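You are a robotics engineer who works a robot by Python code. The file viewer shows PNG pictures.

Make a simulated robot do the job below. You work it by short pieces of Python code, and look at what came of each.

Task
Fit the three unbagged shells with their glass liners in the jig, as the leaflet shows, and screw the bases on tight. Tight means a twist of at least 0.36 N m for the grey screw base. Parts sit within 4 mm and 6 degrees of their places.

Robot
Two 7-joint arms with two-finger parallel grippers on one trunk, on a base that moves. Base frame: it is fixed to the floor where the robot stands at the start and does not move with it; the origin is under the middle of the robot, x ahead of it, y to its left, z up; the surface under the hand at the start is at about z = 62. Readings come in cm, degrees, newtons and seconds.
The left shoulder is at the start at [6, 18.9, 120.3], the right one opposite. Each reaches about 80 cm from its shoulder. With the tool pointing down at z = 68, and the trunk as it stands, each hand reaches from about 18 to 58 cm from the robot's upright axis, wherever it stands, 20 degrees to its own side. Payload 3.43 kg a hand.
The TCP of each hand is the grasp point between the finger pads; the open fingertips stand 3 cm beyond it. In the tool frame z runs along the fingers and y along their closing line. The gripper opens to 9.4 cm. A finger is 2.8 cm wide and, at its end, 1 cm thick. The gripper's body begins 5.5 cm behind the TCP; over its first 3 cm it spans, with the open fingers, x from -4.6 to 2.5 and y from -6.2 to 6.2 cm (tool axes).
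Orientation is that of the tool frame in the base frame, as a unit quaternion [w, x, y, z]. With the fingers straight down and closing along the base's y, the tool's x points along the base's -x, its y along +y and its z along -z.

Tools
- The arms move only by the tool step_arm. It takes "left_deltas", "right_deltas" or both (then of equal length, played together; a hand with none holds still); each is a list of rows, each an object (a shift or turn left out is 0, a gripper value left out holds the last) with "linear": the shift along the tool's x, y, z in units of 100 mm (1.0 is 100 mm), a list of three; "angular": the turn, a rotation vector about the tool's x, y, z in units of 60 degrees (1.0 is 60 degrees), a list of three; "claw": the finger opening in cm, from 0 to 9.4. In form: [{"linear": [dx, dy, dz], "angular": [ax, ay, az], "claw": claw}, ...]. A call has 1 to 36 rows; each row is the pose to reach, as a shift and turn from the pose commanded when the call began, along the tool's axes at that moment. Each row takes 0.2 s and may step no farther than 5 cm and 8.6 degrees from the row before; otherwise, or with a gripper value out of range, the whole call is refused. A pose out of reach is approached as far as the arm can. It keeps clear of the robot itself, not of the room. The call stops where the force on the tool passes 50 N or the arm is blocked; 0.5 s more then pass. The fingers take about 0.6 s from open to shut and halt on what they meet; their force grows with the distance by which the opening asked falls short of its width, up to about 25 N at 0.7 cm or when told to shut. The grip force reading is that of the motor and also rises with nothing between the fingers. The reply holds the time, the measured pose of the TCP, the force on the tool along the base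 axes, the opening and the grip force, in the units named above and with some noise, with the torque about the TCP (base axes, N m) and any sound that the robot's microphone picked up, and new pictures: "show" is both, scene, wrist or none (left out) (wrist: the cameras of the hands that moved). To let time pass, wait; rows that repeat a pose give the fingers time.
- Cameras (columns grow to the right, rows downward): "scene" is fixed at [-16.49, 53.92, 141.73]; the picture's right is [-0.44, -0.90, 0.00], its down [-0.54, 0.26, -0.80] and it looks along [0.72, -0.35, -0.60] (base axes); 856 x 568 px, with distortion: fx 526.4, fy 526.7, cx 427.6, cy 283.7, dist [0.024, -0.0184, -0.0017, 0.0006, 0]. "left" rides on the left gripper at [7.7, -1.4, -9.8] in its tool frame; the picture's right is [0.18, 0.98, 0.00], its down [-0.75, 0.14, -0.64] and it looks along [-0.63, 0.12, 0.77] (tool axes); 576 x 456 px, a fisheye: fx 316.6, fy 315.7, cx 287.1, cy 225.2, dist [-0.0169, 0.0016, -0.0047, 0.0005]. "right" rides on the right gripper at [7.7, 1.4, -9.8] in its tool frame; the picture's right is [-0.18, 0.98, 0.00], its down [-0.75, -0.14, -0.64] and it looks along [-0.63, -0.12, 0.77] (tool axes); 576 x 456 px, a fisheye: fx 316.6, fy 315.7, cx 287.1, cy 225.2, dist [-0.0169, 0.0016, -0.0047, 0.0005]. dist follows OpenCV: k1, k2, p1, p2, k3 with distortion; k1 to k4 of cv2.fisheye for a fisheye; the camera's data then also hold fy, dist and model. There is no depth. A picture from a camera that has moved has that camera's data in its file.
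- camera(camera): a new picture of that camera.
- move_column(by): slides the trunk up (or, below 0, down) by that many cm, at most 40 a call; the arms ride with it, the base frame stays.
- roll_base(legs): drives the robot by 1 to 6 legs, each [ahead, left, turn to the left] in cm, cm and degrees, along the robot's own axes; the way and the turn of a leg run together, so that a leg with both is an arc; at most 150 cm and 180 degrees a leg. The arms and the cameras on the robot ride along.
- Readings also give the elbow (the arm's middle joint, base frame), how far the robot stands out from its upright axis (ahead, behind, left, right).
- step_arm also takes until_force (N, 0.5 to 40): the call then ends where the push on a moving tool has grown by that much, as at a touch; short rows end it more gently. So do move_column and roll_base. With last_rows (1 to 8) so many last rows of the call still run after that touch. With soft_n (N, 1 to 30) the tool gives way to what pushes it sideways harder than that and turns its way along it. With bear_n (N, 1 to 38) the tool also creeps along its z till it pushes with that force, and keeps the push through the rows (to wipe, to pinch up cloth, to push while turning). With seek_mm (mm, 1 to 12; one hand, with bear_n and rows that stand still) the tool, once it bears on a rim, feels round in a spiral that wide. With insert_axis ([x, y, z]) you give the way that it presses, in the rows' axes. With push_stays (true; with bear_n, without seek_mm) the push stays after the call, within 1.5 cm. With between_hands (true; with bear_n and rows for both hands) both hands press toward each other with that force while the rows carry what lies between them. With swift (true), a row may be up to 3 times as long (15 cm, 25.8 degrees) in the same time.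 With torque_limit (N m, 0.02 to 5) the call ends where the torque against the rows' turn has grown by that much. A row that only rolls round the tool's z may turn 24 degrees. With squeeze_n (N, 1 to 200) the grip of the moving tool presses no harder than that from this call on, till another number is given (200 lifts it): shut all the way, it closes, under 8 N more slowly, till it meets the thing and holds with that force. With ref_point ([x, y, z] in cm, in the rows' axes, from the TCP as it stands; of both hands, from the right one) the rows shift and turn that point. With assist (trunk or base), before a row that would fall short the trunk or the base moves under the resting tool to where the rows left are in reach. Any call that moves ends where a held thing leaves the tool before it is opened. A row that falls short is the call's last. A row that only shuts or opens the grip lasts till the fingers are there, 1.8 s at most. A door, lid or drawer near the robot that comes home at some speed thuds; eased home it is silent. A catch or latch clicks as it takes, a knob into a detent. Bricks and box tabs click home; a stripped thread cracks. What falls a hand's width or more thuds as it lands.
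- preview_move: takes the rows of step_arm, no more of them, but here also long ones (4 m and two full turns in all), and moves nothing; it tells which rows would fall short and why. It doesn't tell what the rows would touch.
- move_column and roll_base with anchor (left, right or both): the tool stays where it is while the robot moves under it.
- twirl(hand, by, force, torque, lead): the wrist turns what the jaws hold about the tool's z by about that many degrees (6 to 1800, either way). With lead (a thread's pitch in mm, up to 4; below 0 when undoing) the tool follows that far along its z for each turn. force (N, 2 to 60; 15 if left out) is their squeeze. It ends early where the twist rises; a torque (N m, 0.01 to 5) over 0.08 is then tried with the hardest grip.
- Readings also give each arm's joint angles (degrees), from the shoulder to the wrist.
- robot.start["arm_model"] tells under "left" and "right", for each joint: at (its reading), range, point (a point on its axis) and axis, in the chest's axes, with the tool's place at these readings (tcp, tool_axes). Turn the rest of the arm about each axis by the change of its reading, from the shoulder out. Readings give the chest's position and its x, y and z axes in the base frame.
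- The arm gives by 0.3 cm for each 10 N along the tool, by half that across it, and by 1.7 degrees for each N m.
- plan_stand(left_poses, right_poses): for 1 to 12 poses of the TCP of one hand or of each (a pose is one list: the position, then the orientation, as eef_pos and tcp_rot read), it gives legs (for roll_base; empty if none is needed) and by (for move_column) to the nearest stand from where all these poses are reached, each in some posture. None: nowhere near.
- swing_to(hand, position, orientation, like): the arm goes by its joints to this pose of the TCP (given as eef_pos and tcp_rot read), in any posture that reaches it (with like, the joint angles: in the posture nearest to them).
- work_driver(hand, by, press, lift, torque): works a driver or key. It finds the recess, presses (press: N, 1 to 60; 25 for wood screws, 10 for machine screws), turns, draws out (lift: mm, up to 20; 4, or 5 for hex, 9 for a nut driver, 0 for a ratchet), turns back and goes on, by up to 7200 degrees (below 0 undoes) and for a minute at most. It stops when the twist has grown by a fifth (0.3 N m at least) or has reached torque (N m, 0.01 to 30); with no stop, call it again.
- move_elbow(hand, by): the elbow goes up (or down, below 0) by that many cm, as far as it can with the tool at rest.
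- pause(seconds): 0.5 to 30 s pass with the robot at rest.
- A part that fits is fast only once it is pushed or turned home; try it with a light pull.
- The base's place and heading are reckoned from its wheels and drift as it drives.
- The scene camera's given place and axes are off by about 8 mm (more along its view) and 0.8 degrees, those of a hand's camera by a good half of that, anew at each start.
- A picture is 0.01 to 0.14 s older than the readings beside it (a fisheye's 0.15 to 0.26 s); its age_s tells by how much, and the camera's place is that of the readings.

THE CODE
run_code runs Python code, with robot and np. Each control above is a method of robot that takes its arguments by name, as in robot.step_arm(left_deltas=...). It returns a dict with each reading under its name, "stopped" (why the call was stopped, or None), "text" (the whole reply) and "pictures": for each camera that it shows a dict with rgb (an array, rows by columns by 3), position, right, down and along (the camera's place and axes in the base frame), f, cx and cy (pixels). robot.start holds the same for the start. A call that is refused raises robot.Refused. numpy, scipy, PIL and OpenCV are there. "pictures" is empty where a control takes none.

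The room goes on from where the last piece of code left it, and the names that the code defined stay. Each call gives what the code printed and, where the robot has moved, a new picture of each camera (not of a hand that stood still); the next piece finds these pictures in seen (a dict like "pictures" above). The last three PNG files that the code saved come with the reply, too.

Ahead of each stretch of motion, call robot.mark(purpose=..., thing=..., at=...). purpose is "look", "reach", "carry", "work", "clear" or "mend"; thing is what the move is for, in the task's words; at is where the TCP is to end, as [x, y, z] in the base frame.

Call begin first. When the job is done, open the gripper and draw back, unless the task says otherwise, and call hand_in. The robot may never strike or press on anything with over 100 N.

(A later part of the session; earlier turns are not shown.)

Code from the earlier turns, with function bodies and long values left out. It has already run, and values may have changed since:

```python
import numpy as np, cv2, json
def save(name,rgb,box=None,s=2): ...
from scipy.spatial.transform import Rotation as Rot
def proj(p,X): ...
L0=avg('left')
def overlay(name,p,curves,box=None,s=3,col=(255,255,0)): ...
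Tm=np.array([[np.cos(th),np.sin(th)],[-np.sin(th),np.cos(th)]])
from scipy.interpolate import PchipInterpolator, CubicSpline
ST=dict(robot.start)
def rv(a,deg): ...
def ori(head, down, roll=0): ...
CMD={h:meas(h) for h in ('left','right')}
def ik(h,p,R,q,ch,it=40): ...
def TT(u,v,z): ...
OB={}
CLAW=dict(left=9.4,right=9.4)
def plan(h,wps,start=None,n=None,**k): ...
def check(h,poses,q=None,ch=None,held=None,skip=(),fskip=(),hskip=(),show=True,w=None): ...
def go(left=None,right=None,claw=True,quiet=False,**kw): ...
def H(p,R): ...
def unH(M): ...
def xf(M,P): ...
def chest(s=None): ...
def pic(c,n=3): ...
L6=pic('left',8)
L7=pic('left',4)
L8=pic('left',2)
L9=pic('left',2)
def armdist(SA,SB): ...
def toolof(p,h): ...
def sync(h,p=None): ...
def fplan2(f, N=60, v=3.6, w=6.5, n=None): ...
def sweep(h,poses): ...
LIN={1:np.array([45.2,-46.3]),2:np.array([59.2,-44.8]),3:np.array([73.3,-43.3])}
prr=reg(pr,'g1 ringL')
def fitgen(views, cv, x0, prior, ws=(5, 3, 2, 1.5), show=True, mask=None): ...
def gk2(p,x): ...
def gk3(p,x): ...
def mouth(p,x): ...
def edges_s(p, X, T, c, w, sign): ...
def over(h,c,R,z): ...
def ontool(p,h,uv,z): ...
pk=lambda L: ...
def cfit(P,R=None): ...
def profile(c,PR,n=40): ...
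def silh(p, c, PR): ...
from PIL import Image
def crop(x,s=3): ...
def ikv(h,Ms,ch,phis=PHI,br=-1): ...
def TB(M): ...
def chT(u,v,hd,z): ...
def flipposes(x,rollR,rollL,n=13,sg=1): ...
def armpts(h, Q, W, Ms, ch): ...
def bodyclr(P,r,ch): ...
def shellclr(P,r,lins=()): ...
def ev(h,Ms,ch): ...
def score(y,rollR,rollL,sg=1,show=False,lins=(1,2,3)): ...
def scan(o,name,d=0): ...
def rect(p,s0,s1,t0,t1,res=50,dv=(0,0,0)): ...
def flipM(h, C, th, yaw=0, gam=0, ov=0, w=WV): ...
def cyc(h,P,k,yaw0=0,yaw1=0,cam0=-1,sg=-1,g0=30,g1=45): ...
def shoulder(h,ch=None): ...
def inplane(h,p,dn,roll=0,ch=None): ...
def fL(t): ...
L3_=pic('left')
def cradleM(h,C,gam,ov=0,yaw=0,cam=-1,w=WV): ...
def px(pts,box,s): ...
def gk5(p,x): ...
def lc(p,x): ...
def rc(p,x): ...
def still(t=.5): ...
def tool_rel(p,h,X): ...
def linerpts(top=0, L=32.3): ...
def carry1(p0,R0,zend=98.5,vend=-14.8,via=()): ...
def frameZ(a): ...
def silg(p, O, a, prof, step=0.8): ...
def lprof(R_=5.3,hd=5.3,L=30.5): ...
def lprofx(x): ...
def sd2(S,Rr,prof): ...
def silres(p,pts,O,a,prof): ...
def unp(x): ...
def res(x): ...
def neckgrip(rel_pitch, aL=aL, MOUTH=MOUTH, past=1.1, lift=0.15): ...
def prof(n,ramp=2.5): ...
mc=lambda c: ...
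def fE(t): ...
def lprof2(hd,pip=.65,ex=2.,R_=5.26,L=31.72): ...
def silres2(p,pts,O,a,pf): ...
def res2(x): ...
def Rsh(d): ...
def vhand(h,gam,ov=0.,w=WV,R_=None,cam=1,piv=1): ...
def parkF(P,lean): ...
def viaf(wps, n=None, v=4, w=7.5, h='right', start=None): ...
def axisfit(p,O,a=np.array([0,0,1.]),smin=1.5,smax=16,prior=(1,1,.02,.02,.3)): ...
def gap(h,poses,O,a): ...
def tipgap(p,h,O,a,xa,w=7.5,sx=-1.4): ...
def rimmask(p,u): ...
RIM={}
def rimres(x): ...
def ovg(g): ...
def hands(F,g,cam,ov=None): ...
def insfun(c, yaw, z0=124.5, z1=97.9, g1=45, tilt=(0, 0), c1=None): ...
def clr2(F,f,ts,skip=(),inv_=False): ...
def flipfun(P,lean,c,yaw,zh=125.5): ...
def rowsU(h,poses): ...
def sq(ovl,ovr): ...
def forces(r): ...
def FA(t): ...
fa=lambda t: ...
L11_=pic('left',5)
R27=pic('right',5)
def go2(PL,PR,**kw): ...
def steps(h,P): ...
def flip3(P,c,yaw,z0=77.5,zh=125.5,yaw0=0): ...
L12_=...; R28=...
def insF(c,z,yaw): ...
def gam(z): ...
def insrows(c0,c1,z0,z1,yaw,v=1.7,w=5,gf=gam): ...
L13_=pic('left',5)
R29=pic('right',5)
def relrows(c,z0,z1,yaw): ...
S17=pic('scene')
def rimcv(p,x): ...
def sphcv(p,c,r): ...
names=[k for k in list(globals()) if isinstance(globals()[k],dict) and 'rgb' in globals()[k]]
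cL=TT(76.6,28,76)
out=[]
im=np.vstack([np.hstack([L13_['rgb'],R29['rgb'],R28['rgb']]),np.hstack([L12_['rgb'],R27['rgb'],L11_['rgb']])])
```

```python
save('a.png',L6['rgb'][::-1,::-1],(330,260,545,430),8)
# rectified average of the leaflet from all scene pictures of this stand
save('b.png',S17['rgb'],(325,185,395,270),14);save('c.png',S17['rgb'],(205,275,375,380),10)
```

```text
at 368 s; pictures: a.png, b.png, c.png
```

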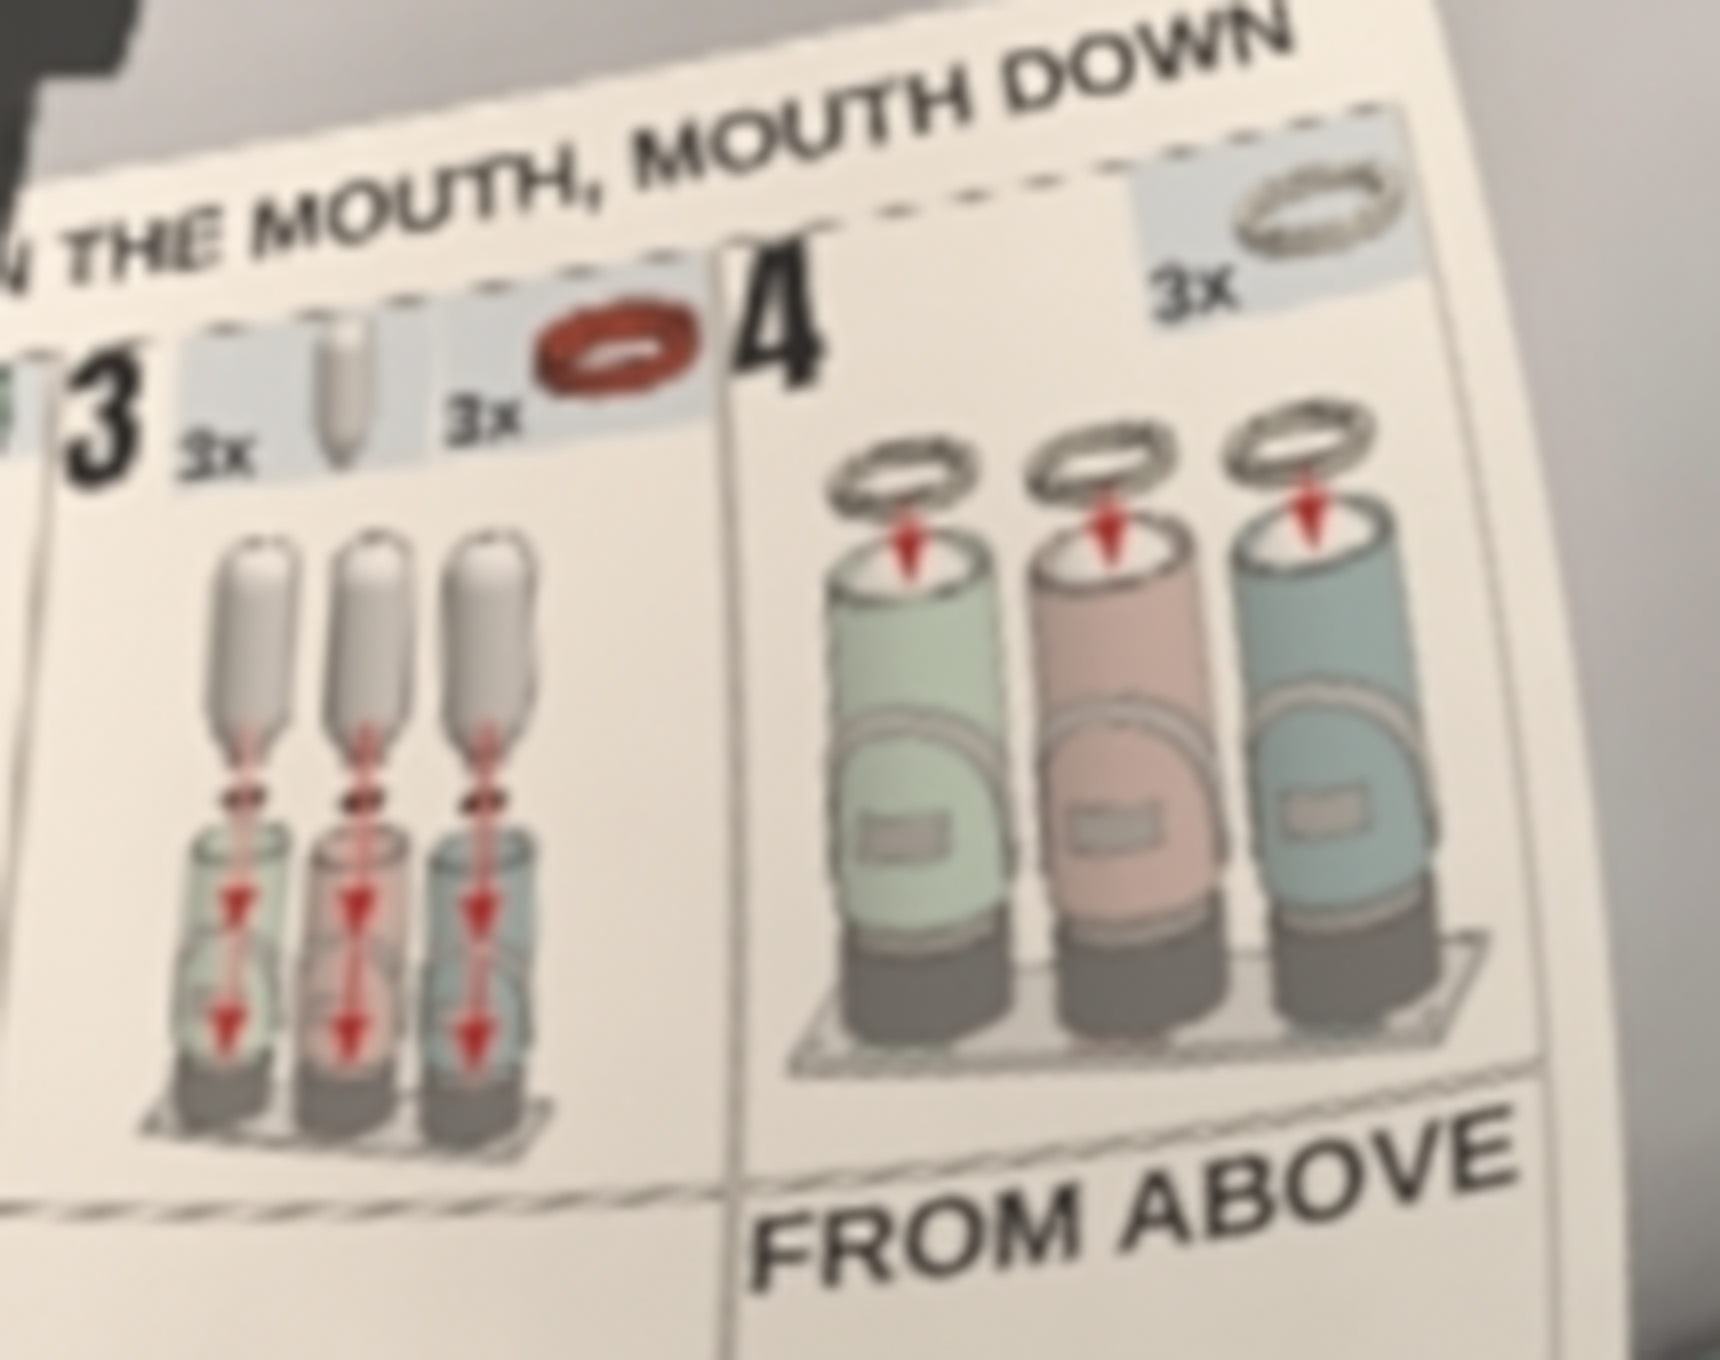

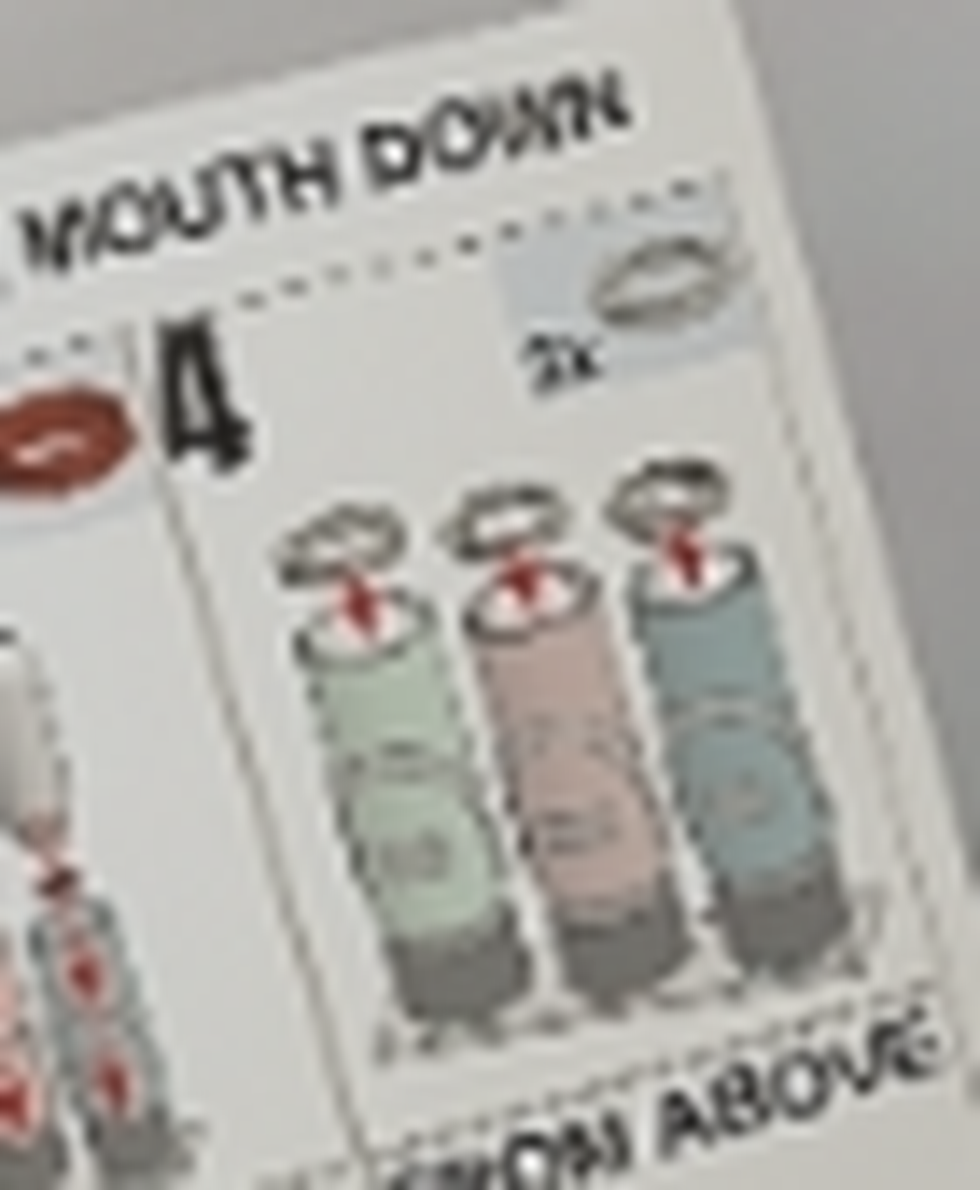

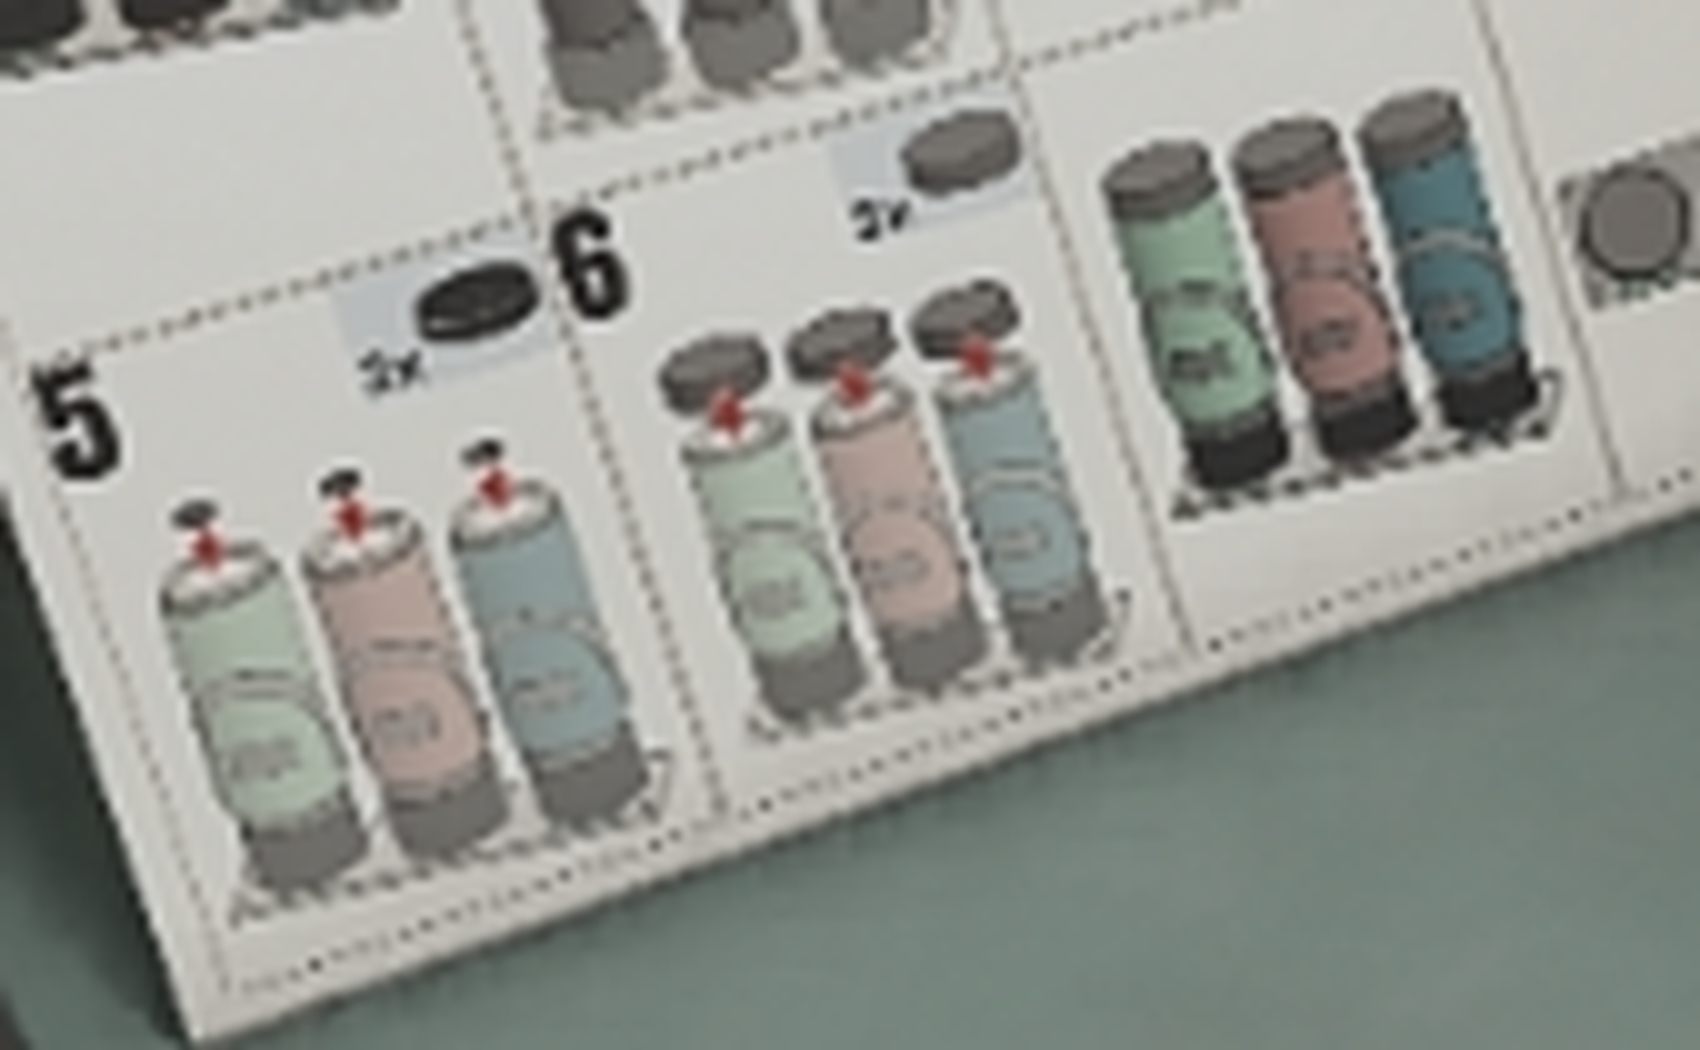

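```python
sync('left');sync('right');print(CLAW,[ST[h+'_joint angles'] for h in ('left','right')],chest()[0],Tm@chest()[0][:2])
for nm in ('RS','RV0','PK','LIN','CU','RIM','SC','WV','OV','CPk','RLN'): print(nm,globals().get(nm))
def hpr(R):
    z=R[:,2];hd=np.degrees(np.arctan2(z[1],z[0]));dn=np.degrees(np.arcsin(-z[2]));M=ori(hd,dn).T@R;return np.array([hd,dn,np.degrees(np.arctan2(M[1,0],M[0,0]))])
def uvz(p): return np.r_[Tm@np.array(p)[:2],p[2]].round(2)
for h in CMD: print(h,uvz(CMD[h][0]),hpr(CMD[h][1]).round(1))
```

```text
{'left': 7.5, 'right': 7.5} [[5.9, 32.9, 36.7, 90.2, -112.5, -49.2, -153.1], [0.8, 13.5, 83.1, 44.8, -123.5, -58.0, -132.9]] [  6.8060158  -15.98933539 123.77      ] [  4.9522216 -16.6570165]
RS [[-0.          0.99357186  0.11320321]
 [ 0.          0.11320321 -0.99357186]
 [-1.          0.         -0.        ]]
RV0 [[-0.99357186 -0.11320321  0.        ]
 [-0.11320321  0.99357186  0.        ]
 [ 0.          0.         -1.        ]]
PK [ 33.3 -14. ]
LIN {1: array([ 46.1 , -46.63]), 2: array([ 59.25, -44.77]), 3: array([ 72.87, -43.52])}
CU {'mint': array([48.71752789, -0.3766586 ]), 'pink': array([ 48.69713902, -15.41192179]), 'blue': array([ 48.68842604, -30.36147098])}
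RIM {'mint': array([48.50354749,  5.46575087]), 'pink': array([50.27753068, -9.50987777]), 'blue': array([ 52.00967527, -24.55731968])}
SC 8.0
WV 7.5
OV 1.22
CPk [ 33.6  -15.87]
RLN 5.25
left [ 48.49  -8.36 100.57] [-81.5  45.4 180. ]
right [ 49.04 -21.68 100.43] [ 98.7  45.  179.9]
at 368 s; pictures: none, as the robot has not moved
```

```python
OB['pinkD']=[(*RIM['pink'],4,98,99.2),(*RIM['pink'],2,98,100.8)]
def hpf(h,wps,v=4,w=7.5,ch=None):
    # wps: (uvz, k, heading, pitch, roll, claw); k=1: heading is that of the arm's plane
    P=np.array([TT(*a[0]) for a in wps]);A=np.array([a[1:] for a in wps],float);S=shoulder(h,ch)
    def pose(p,a):
        d=p-S;az=np.degrees(np.arctan2(d[1],d[0]));return p,ori(az*a[0]+a[1]*(1-a[0]),a[2],a[3]),float(a[4])
    Rs=[pose(p,a)[1] for p,a in zip(P,A)]
    d=np.maximum(np.linalg.norm(np.diff(P,axis=0),axis=1)/v,[np.degrees(Rot.from_matrix(b@a.T).magnitude())/w for a,b in zip(Rs[:-1],Rs[1:])])+.2;t=np.r_[0,np.cumsum(d)];t/=t[-1]
    fp=PchipInterpolator(t,P);fa=PchipInterpolator(t,A);return lambda x:pose(fp(x),fa(x))
def here(h,roll=None):
    a=hpr(CMD[h][1])
    if roll is not None: a[2]+=360*np.round((roll-a[2])/360)
    return (np.r_[Tm@CMD[h][0][:2],CMD[h][0][2]],0,a[0],a[1],a[2],CLAW[h])
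def hplan(h,wps,v=4,w=7.5,n=None,ch=None): return fplan2((lambda f:lambda t:[f(t)])(hpf(h,wps,v,w,ch)),v=v,w=w,n=n)[0]
def qtrace(h,P,q=None,ch=None,every=3):
    q=np.array(ST[h+'_joint angles'] if q is None else q,float)
    for i,(p,R,c) in enumerate(P):
        q,e=ik(h,p,R,q,ch or chest())
        if i%every==0 or i==len(P)-1: print('   ',i,uvz(p).round(0),q.round(0),round(e,2))
U2=Tm@LIN[2];U3=Tm@LIN[3];print(U2,U3)
for sg in (1,-1):
    PR=hplan('right',[here('right',180*sg),((48.6,-24.5,105),0,96,45,175*sg,7.5),((48,-34,110),0,50,50,100*sg,7.2),((51,-45,108),1,0,62,15*sg,7),((U2[0],U2[1],101.5),1,0,90,0,6.8)]);check('right',PR);qtrace('right',PR,every=4)
for sg in (1,-1):
    PL=hplan('left',[here('left',180*sg),((47.5,-5.5,105),0,-81,44,176*sg,7.5),((38,-3,109),0,-80,25,110*sg,8.5),((33,-3.5,102),0,-82,5,20*sg,9.4),((33.3,-4,91),0,-83.5,0,0,9.4)]);check('left',PL);qtrace('left',PL,every=4)
```

```text
[ 53.80102457 -51.18950239] [ 67.47497726 -51.48936535]
right n 22 ikerr 8.65 qend [  19.   53.   -8.  103. -164.  -30. -172.] qmin [   2.  -18.   -8.   46. -164.  -61. -172.] qmax [  19.   53.   93.  135. -120.   10. -133.] 
    [(('fing', 'pinkJ'), (0.8, 0)), (('fing', 'pinkD'), (1.8, 0)), (('fing', 'blueJ'), (2.7, 0)), (('fing', 'lin2'), (3.7, 21)), (('body', 'blueJ'), (3.9, 0))]
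    0 [ 49. -22. 102.] [   2.   12.   83.   46. -125.  -59. -133.] 0.0
    4 [ 48. -29. 108.] [  12.  -16.   93.   57. -125.  -57. -153.] 0.0
    8 [ 48. -34. 110.] [  12.  -18.   75.   79. -128.  -39. -172.] 2.9
    12 [ 49. -39. 110.] [   6.  -18.   65.   96. -142.   -6. -172.] 2.08
    16 [ 51. -45. 108.] [  10.   34.   -8.  135. -164.   10. -172.] 2.73
    20 [ 54. -51. 102.] [  19.   51.   -8.  107. -164.  -25. -172.] 8.56
    21 [ 54. -51. 102.] [  19.   53.   -8.  103. -164.  -30. -172.] 8.65
right n 42 ikerr 0.01 qend [ 20.  58. -15. 100.   0.  37.  -0.] qmin [   2.  -18.  -15.   46. -126.  -61. -131.] qmax [ 20.  58.  83. 124.   0.  37.  25.] 
    [(('fing', 'pinkJ'), (0.8, 0)), (('fing', 'pinkD'), (1.9, 0)), (('fing', 'blueJ'), (2.8, 0)), (('fing', 'lin2'), (3.7, 41)), (('body', 'blueJ'), (3.9, 0))]
    0 [ 49. -22. 102.] [   2.   12.   83.   46. -124.  -59. -131.] 0.0
    4 [ 48. -27. 107.] [  10.   -3.   82.   59. -125.  -59. -111.] 0.0
    8 [ 48. -30. 109.] [  13.  -11.   80.   70. -121.  -53.  -88.] 0.0
    12 [ 48. -32. 110.] [  14.  -16.   77.   80. -116.  -45.  -65.] 0.0
    16 [ 48. -34. 110.] [  15.  -18.   72.   89. -109.  -37.  -44.] 0.0
    20 [ 48. -36. 110.] [ 15. -18.  67.  97. -98. -28. -26.] 0.0
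    24 [ 48. -37. 110.] [ 12. -18.  64. 102. -81. -17. -13.] 0.0
    28 [ 49. -39. 110.] [  9. -18.  65. 101. -61.  -8.  -1.] 0.0
    32 [ 50. -42. 109.] [  9. -12.  61.  99. -47.  -1.  13.] 0.0
    36 [ 51. -46. 107.] [ 15.  26.   9. 120. -36.  -0.  25.] 0.01
    40 [ 54. -51. 102.] [ 20.  56. -14. 103.   0.  34.  -1.] 0.0
    41 [ 54. -51. 102.] [ 20.  58. -15. 100.   0.  37.  -0.] 0.0
left n 28 ikerr 0.00 qend [  32.   82.   26.   87. -122.  -83.  -12.] qmin [   7.   22.   26.   87. -122.  -83. -152.] qmax [  34.   82.   36.  116. -114.  -50.  -12.] 
    [(('fing', 'pinkJ'), (1.4, 0)), (('fing', 'pinkD'), (2.0, 0)), (('fing', 'mintJ'), (2.2, 0)), (('body', 'mintJ'), (2.4, 27)), (('arm', 'mintJ'), (7.1, 27))]
    0 [ 48.  -8. 102.] [   7.   32.   36.   91. -114.  -50. -152.] 0.0
    4 [ 44.  -4. 107.] [  17.   23.   34.  104. -117.  -59. -135.] 0.0
    8 [ 40.  -3. 109.] [  24.   22.   33.  111. -116.  -65. -115.] 0.0
    12 [ 37.  -3. 109.] [  29.   26.   32.  115. -117.  -70.  -94.] 0.0
    16 [ 35.  -3. 108.] [  32.   33.   32.  116. -119.  -73.  -72.] 0.0
    20 [ 33.  -3. 105.] [  34.   44.   31.  114. -120.  -75.  -50.] 0.0
    24 [33. -4. 99.] [  34.   62.   29.  103. -121.  -79.  -25.] 0.0
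    27 [33. -4. 91.] [  32.   82.   26.   87. -122.  -83.  -12.] 0.0
left n 28 ikerr 28.44 qend [ -63.  -18.   95.  115. -164.   55. -172.] qmin [ -63.  -18.   35.   44. -164.  -82. -172.] qmax [  19.   31.   95.  115. -114.   55. -153.] 
    [(('fing', 'pinkJ'), (1.4, 0)), (('fing', 'pinkD'), (2.0, 0)), (('fing', 'mintJ'), (2.3, 0)), (('body', 'mintJ'), (2.4, 27)), (('arm', 'mintJ'), (8.2, 0))]
    0 [ 48.  -8. 102.] [   7.   31.   36.   91. -114.  -50. -153.] 0.0
    4 [ 44.  -4. 107.] [  17.    6.   63.   83. -121.  -63. -172.] 0.0
    8 [ 40.  -3. 109.] [  17.  -18.   95.   56. -131.  -78. -172.] 6.06
    12 [ 37.  -3. 109.] [  11.  -18.   95.   48. -137.  -82. -172.] 15.31
    16 [ 35.  -3. 108.] [  -0.  -18.   95.   44. -145.  -74. -172.] 24.43
    20 [ 33.  -3. 105.] [ -51.  -18.   95.  111. -164.   55. -162.] 24.39
    24 [33. -4. 99.] [ -58.  -18.   95.  113. -164.   55. -172.] 25.26
    27 [33. -4. 91.] [ -63.  -18.   95.  115. -164.   55. -172.] 27.64
at 368 s; pictures: none, as the robot has not moved
```

```python
WR=[here('right',-180),((48.8,-24.5,105),0,95,45,-173,7.5),((50,-34,108.5),0,42,42,-88,7.2),((52.5,-45,106.5),1,0,50,-3,7),((U2[0],U2[1],101.5),1,0,90,0,6.8)]
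WL=[here('left',180),((47.5,-5.5,105),0,-81,44,176,7.5),((38,-3,109),0,-80,25,110,8.5),((33,-3.5,102),0,-82,5,20,9.4),((33.0,-4,91),0,-83.5,0,0,9.4)]
PR=hplan('right',WR,w=8.2);PL=hplan('left',WL,n=len(PR));check('right',PR);qtrace('right',PR,every=3);check('left',PL);print(steps('right',PR),steps('left',PL),armdist(sweep('left',PL),sweep('right',PR)))
def pv(**pl):
    k=max(1,int(np.ceil(max(len(p) for p in pl.values())/35)));print(robot.preview_move(**{h+'_deltas':rowsU(h,list(p[k-1:-1:k])+[p[-1]]) for h,p in pl.items()})['text'])
pv(left=PL,right=PR)
```

```text
right n 40 ikerr 0.01 qend [20. 29. 48. 57.  0. 46. -0.] qmin [   2.  -18.   48.   46. -125.  -60. -131.] qmax [20. 29. 83. 96.  0. 46. -0.] 
    [(('fing', 'pinkJ'), (0.7, 0)), (('fing', 'pinkD'), (1.9, 0)), (('fing', 'blueJ'), (2.8, 0)), (('fing', 'lin2'), (3.7, 39)), (('body', 'blueJ'), (3.9, 0))]
    0 [ 49. -22. 102.] [   2.   12.   83.   46. -124.  -59. -131.] 0.0
    3 [ 49. -26. 106.] [   8.    0.   82.   56. -124.  -59. -114.] 0.0
    6 [ 49. -28. 107.] [  11.   -5.   82.   64. -119.  -55.  -98.] 0.0
    9 [ 49. -30. 108.] [  14.  -10.   81.   71. -112.  -50.  -82.] 0.0
    12 [ 49. -31. 108.] [  15.  -14.   81.   78. -104.  -44.  -67.] 0.0
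    15 [ 50. -33. 108.] [ 15. -16.  80.  84. -93. -39. -54.] 0.0
    18 [ 50. -34. 108.] [ 15. -18.  78.  88. -82. -34. -42.] 0.0
    21 [ 50. -36. 108.] [ 14. -18.  76.  93. -65. -29. -33.] 0.0
    24 [ 51. -37. 108.] [ 11. -18.  75.  96. -44. -24. -28.] 0.0
    27 [ 51. -39. 108.] [  9. -18.  75.  96. -24. -20. -22.] 0.0
    30 [ 52. -41. 108.] [  9. -17.  75.  93.  -8. -16. -14.] 0.0
    33 [ 53. -45. 106.] [13. -9. 72. 86. -0. -8. -2.] 0.0
    36 [ 53. -49. 103.] [18. 11. 59. 71.  0. 24. -0.] 0.0
    39 [ 54. -51. 102.] [20. 29. 48. 57.  0. 46. -0.] 0.0
left n 40 ikerr 0.02 qend [  33.   81.   26.   87. -122.  -82.  -12.] qmin [   7.   22.   26.   87. -122.  -82. -152.] qmax [  34.   81.   36.  116. -113.  -50.  -12.] 
    [(('fing', 'pinkJ'), (1.0, 0)), (('fing', 'pinkD'), (1.7, 0)), (('fing', 'mintJ'), (2.2, 0)), (('body', 'mintJ'), (2.7, 39)), (('arm', 'mintJ'), (7.4, 39))]
(np.float64(8.0), np.float64(2.8)) (np.float64(5.1), np.float64(2.7)) 8.471484416408476
every row is in reach
at 368 s; pictures: scene
```

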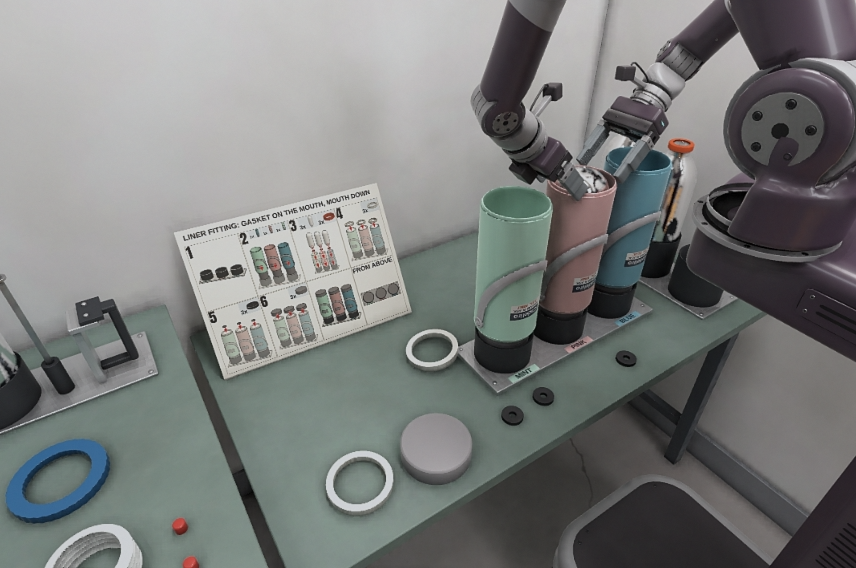

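```python
robot.mark(purpose='reach',thing='orange gasket on glass liner 2',at=[float(x) for x in PR[-1][0]])
r=go(left=PL,right=PR);still()
R32=pic('right');L16_=pic('left');print(chest()[0])
x=fitgen([R32],gk3,np.r_[LIN[2],94.75,2.59,1.79],[1,1,.5,.05,.05]);print(uvz(x[:3]),tool_rel(R32,'right',x[:3]).round(2))
overlay('a.png',R32,[gk3(R32,x)[0]],(180,60,400,260),5)
```

```text
t 378.3 stopped: None
  left [33.66, -0.64, 91.07] F [0.1, -1.1, 0.6] T [-0.01, -0.02, -0.03] w 9.35 g 0.1 q [33.0, 85.0, 33.2, 72.7, -122.3, -83.9, -9.6]
  right [58.92, -45.69, 101.36] F [0.2, -0.4, 0.9] T [0.03, -0.01, -0.01] w 6.84 g 0.0 q [20.1, 35.6, 41.8, 62.7, 0.5, 39.6, -0.4]
  | left joints allow a turn about the tool's z of: [170.0, -180.0]
  | right joints allow a turn about the tool's z of: [170.0, -170.0]
[  6.77618503 -15.99982943 127.54      ]
fit [ 59.18 -44.65  94.55   2.59   1.78] cost 0.09 58
[ 53.75 -51.06  94.55] [-0.06  0.05  6.96]
at 379 s; pictures: scene, right, left, a.png
```

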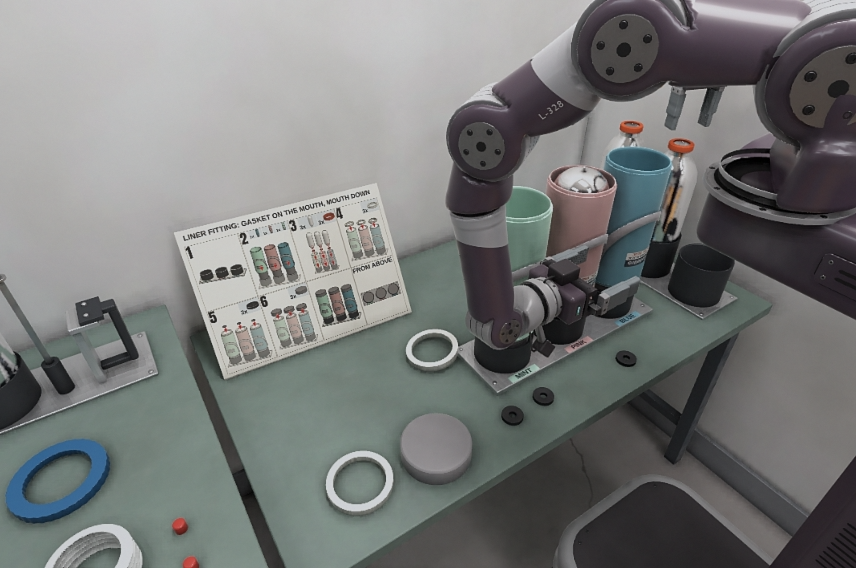

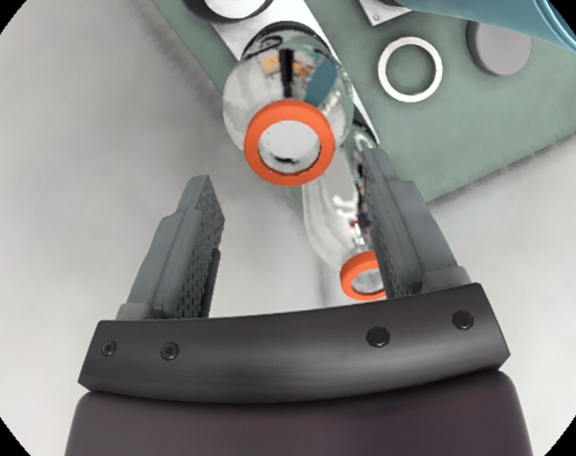

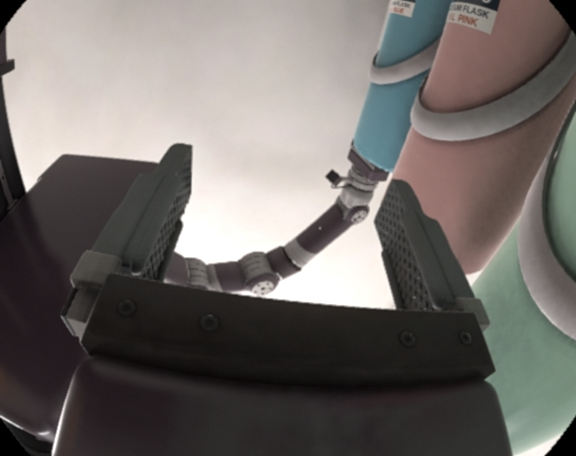

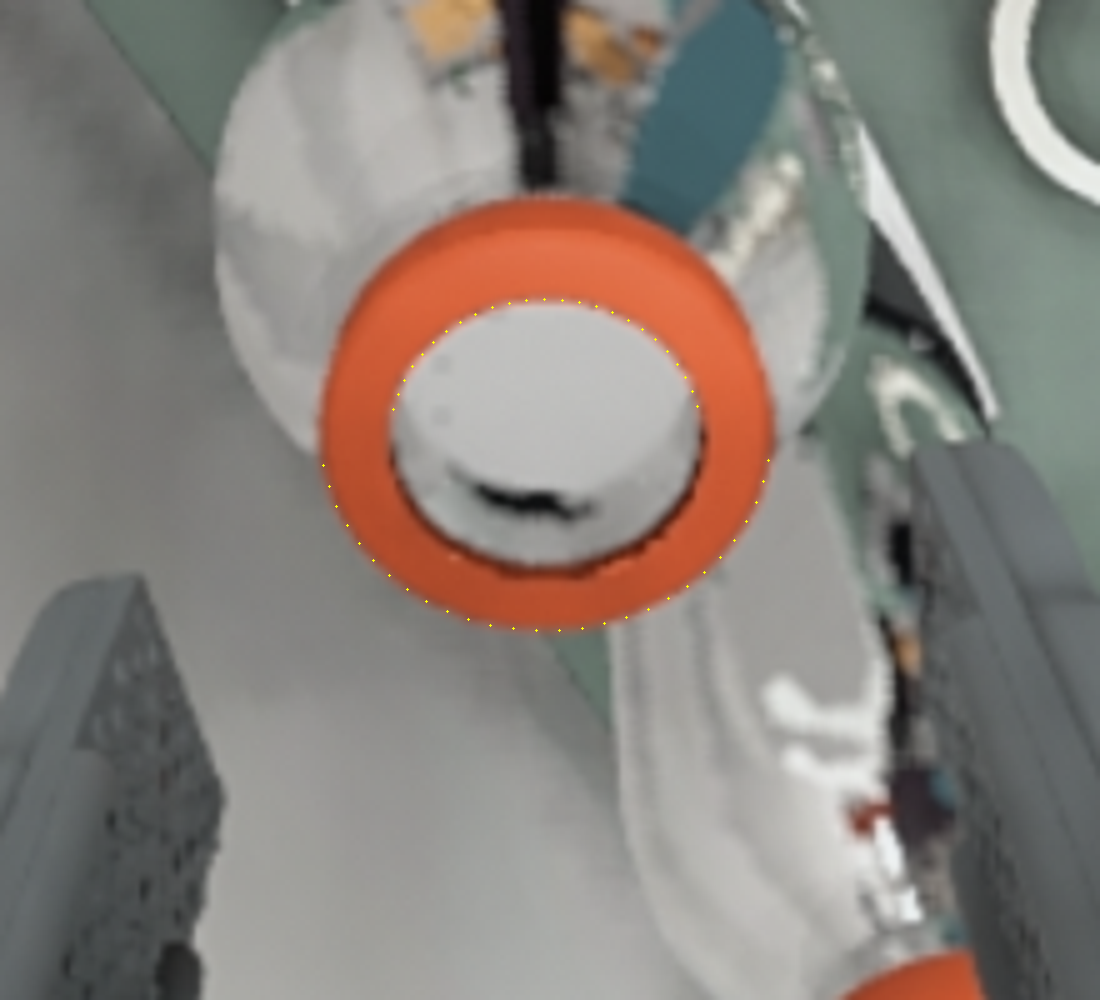

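```python
sync('right');p0,R0=CMD['right'];d=tool_rel(R32,'right',x[:3]);pg=p0+R0@(d-[0,0,2.0])
robot.mark(purpose='reach',thing='orange gasket on glass liner 2',at=[float(a) for a in pg])
r=go(right=plan('right',[(pg,R0,6.2)],v=2)+[(pg,R0,0)]);F0=np.array(still()['right_mean force']);print(F0)
def peel(pg,R0,ang,up):
    e=np.array([0,2.58,2.5]);M=H(pg+[0,0,up],R0)@H(e,rv([1,0,0],ang))@H(-e,np.eye(3));return (*unH(M),0)
print(peel(pg,R0,6,0)[0]-pg,xf(H(*peel(pg,R0,6,0)[:2]),[[0,0,2.5]])-xf(H(pg,R0),[[0,0,2.5]]))
robot.mark(purpose='work',thing='orange gasket on glass liner 2',at=[float(a) for a in pg+[0,0,1]])
P=[peel(pg,R0,a,u) for a,u in ((2,0),(4,.1),(6,.3),(7,.6),(7,.6),(7,.6),(7,.6))]
r=go(right=P);print(np.array(r['right_mean force'])-F0)
```

```text
t 381.1 stopped: None
  right [58.71, -45.55, 96.33] F [0.8, 0.2, 0.3] T [-0.05, 0.0, -0.05] w 5.01 g 24.9 q [20.0, 43.4, 42.1, 58.8, 0.4, 35.7, -0.2]
  | right joints allow a turn about the tool's z of: [170.0, -170.0]
[-0.04  0.2  -0.26]
[0.06377023 0.26633321 0.25769206] [[0.0025933  0.01219168 0.26976573]]
t 383.4 stopped: None
  right [59.04, -45.29, 97.27] F [-0.5, 0.6, 2.5] T [0.04, 0.0, -0.01] w 4.97 g 25.0 q [16.5, 42.2, 42.2, 59.1, -10.9, 37.2, 12.4]
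  | right joints allow a turn about the tool's z of: [160.0, -180.0]
[-0.13 -0.19  1.46]
at 383 s; pictures: scene, right
```

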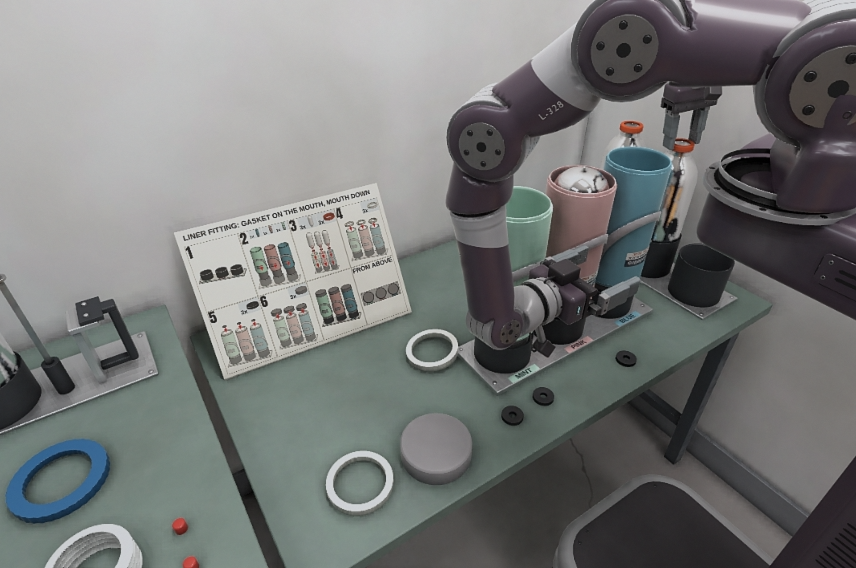

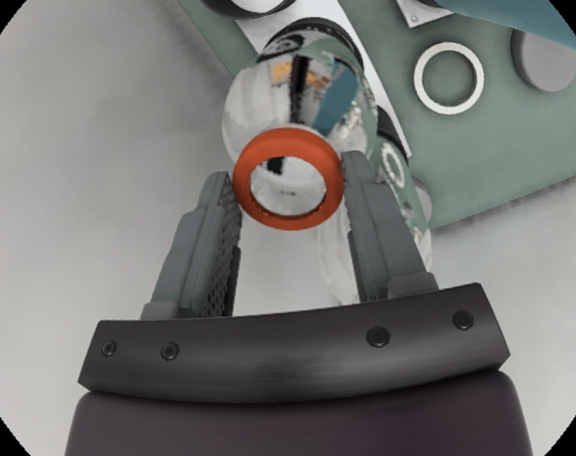

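```python
R33=pic('right'); Mt=toolof(R33,'right'); x5=fitgen([R33],gk5,np.r_[xf(Mt,[[0,0,2.0]])[0],0,0],[1,1,1,10,10]); print(tool_rel(R33,'right',x5[:3]).round(2),x5[3:])
overlay('a.png',R33,[gk5(R33,x5)[0]],(200,90,380,260),5)
GT=np.array([34,-37.])
pR,RR=CMD['right'];u0=uvz(pR)
W=[(pR+[0,0,1.5],inplane('right',pR,90),0)]
f=hpf('right',[((u0[0],u0[1]-.2,u0[2]+1.6),1,0,90,0,0),((44,-48,98),1,0,90,0,0),((36,-41,84),1,0,90,0,0),((*GT,66.3),1,0,90,0,0)])
PR=plan('right',[f(t) for t in np.linspace(0,1,20)]);check('right',PR,w=5);qtrace('right',PR);pv(right=PR)
```

```text
fit [ 59.43 -44.77  94.78   2.7    0.36] cost 0.33 70
[-0.05 -0.05  2.64] [2.70073656 0.36034375]
right n 17 ikerr 0.01 qend [ 4. 85. 59. 41. -0. -5.  0.] qmin [ 4. 21. 41. 41. -8. -8. -0.] qmax [21. 85. 70. 85.  0. 38.  8.] 
    [(('fing', 'lin2'), (0.0, 0)), (('fing', 'table'), (0.7, 16)), (('body', 'blueJ'), (3.3, 10)), (('body', 'rack1'), (3.4, 16)), (('arm', 'blueJ'), (4.6, 16))]
    0 [ 54. -51.  98.] [18. 42. 41. 59. -8. 38.  8.] 0.0
    3 [ 48. -49.  99.] [21. 28. 50. 73.  0. 28. -0.] 0.0
    6 [ 40. -45.  94.] [19. 22. 62. 85.  0. 12. -0.] 0.0
    9 [ 36. -42.  86.] [13. 35. 69. 78.  0. -1. -0.] 0.01
    12 [ 35. -39.  76.] [ 8. 57. 69. 61. -0. -7.  0.] 0.0
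    15 [ 34. -37.  67.] [ 4. 82. 61. 43. -0. -6.  0.] 0.0
    16 [ 34. -37.  66.] [ 4. 85. 59. 41. -0. -5.  0.] 0.0
every row is in reach
at 383 s; pictures: scene, a.png
```

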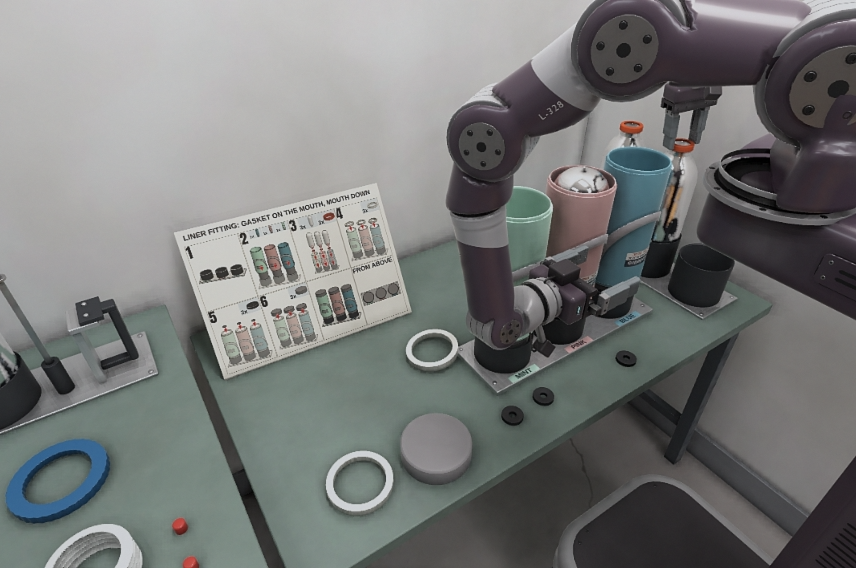

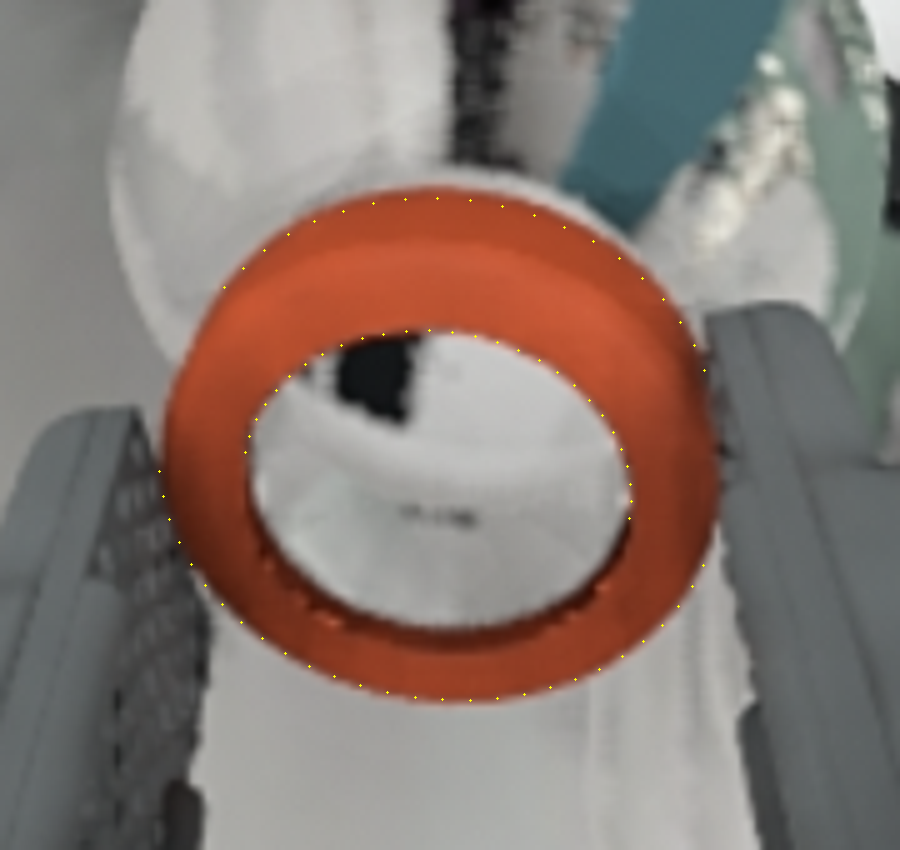

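```python
S18=pic('scene');b=(655,115,710,175)
save('b.png',np.hstack([S17['rgb'][b[1]:b[3],b[0]:b[2]],S18['rgb'][b[1]:b[3],b[0]:b[2]]]),None,14)
for nm in ('R24','R25','R26','R33'):
    p=globals()[nm];Mt=toolof(p,'right');x5=fitgen([p],gk5,np.r_[xf(Mt,[[0,0,2.0]])[0],0,0],[1,1,1,10,10],ws=(8,5,3,2,1.5));print(nm,tool_rel(p,'right',x5[:3]).round(2),x5[3:].round(1))
save('c.png',np.hstack([globals()[n]['rgb'][90:260,200:380] for n in ('R24','R25','R26','R33')]),None,2.7)
```

```text
fit [ 35.73 -16.7   70.64   0.84 -12.77] cost 0.49 22
R24 [-0.66  0.07  2.95] [  0.8 -12.8]
fit [ 36.01 -18.6   70.59   4.29  -5.67] cost 0.38 23
R25 [0.41 0.03 1.35] [ 4.3 -5.7]
fit [ 35.99 -18.31  70.6    4.72  -7.3 ] cost 0.42 26
R26 [0.24 0.02 1.58] [ 4.7 -7.3]
fit [ 59.43 -44.77  94.78   2.69   0.37] cost 0.32 70
R33 [-0.05 -0.05  2.65] [2.7 0.4]
at 383 s; pictures: b.png, c.png
```

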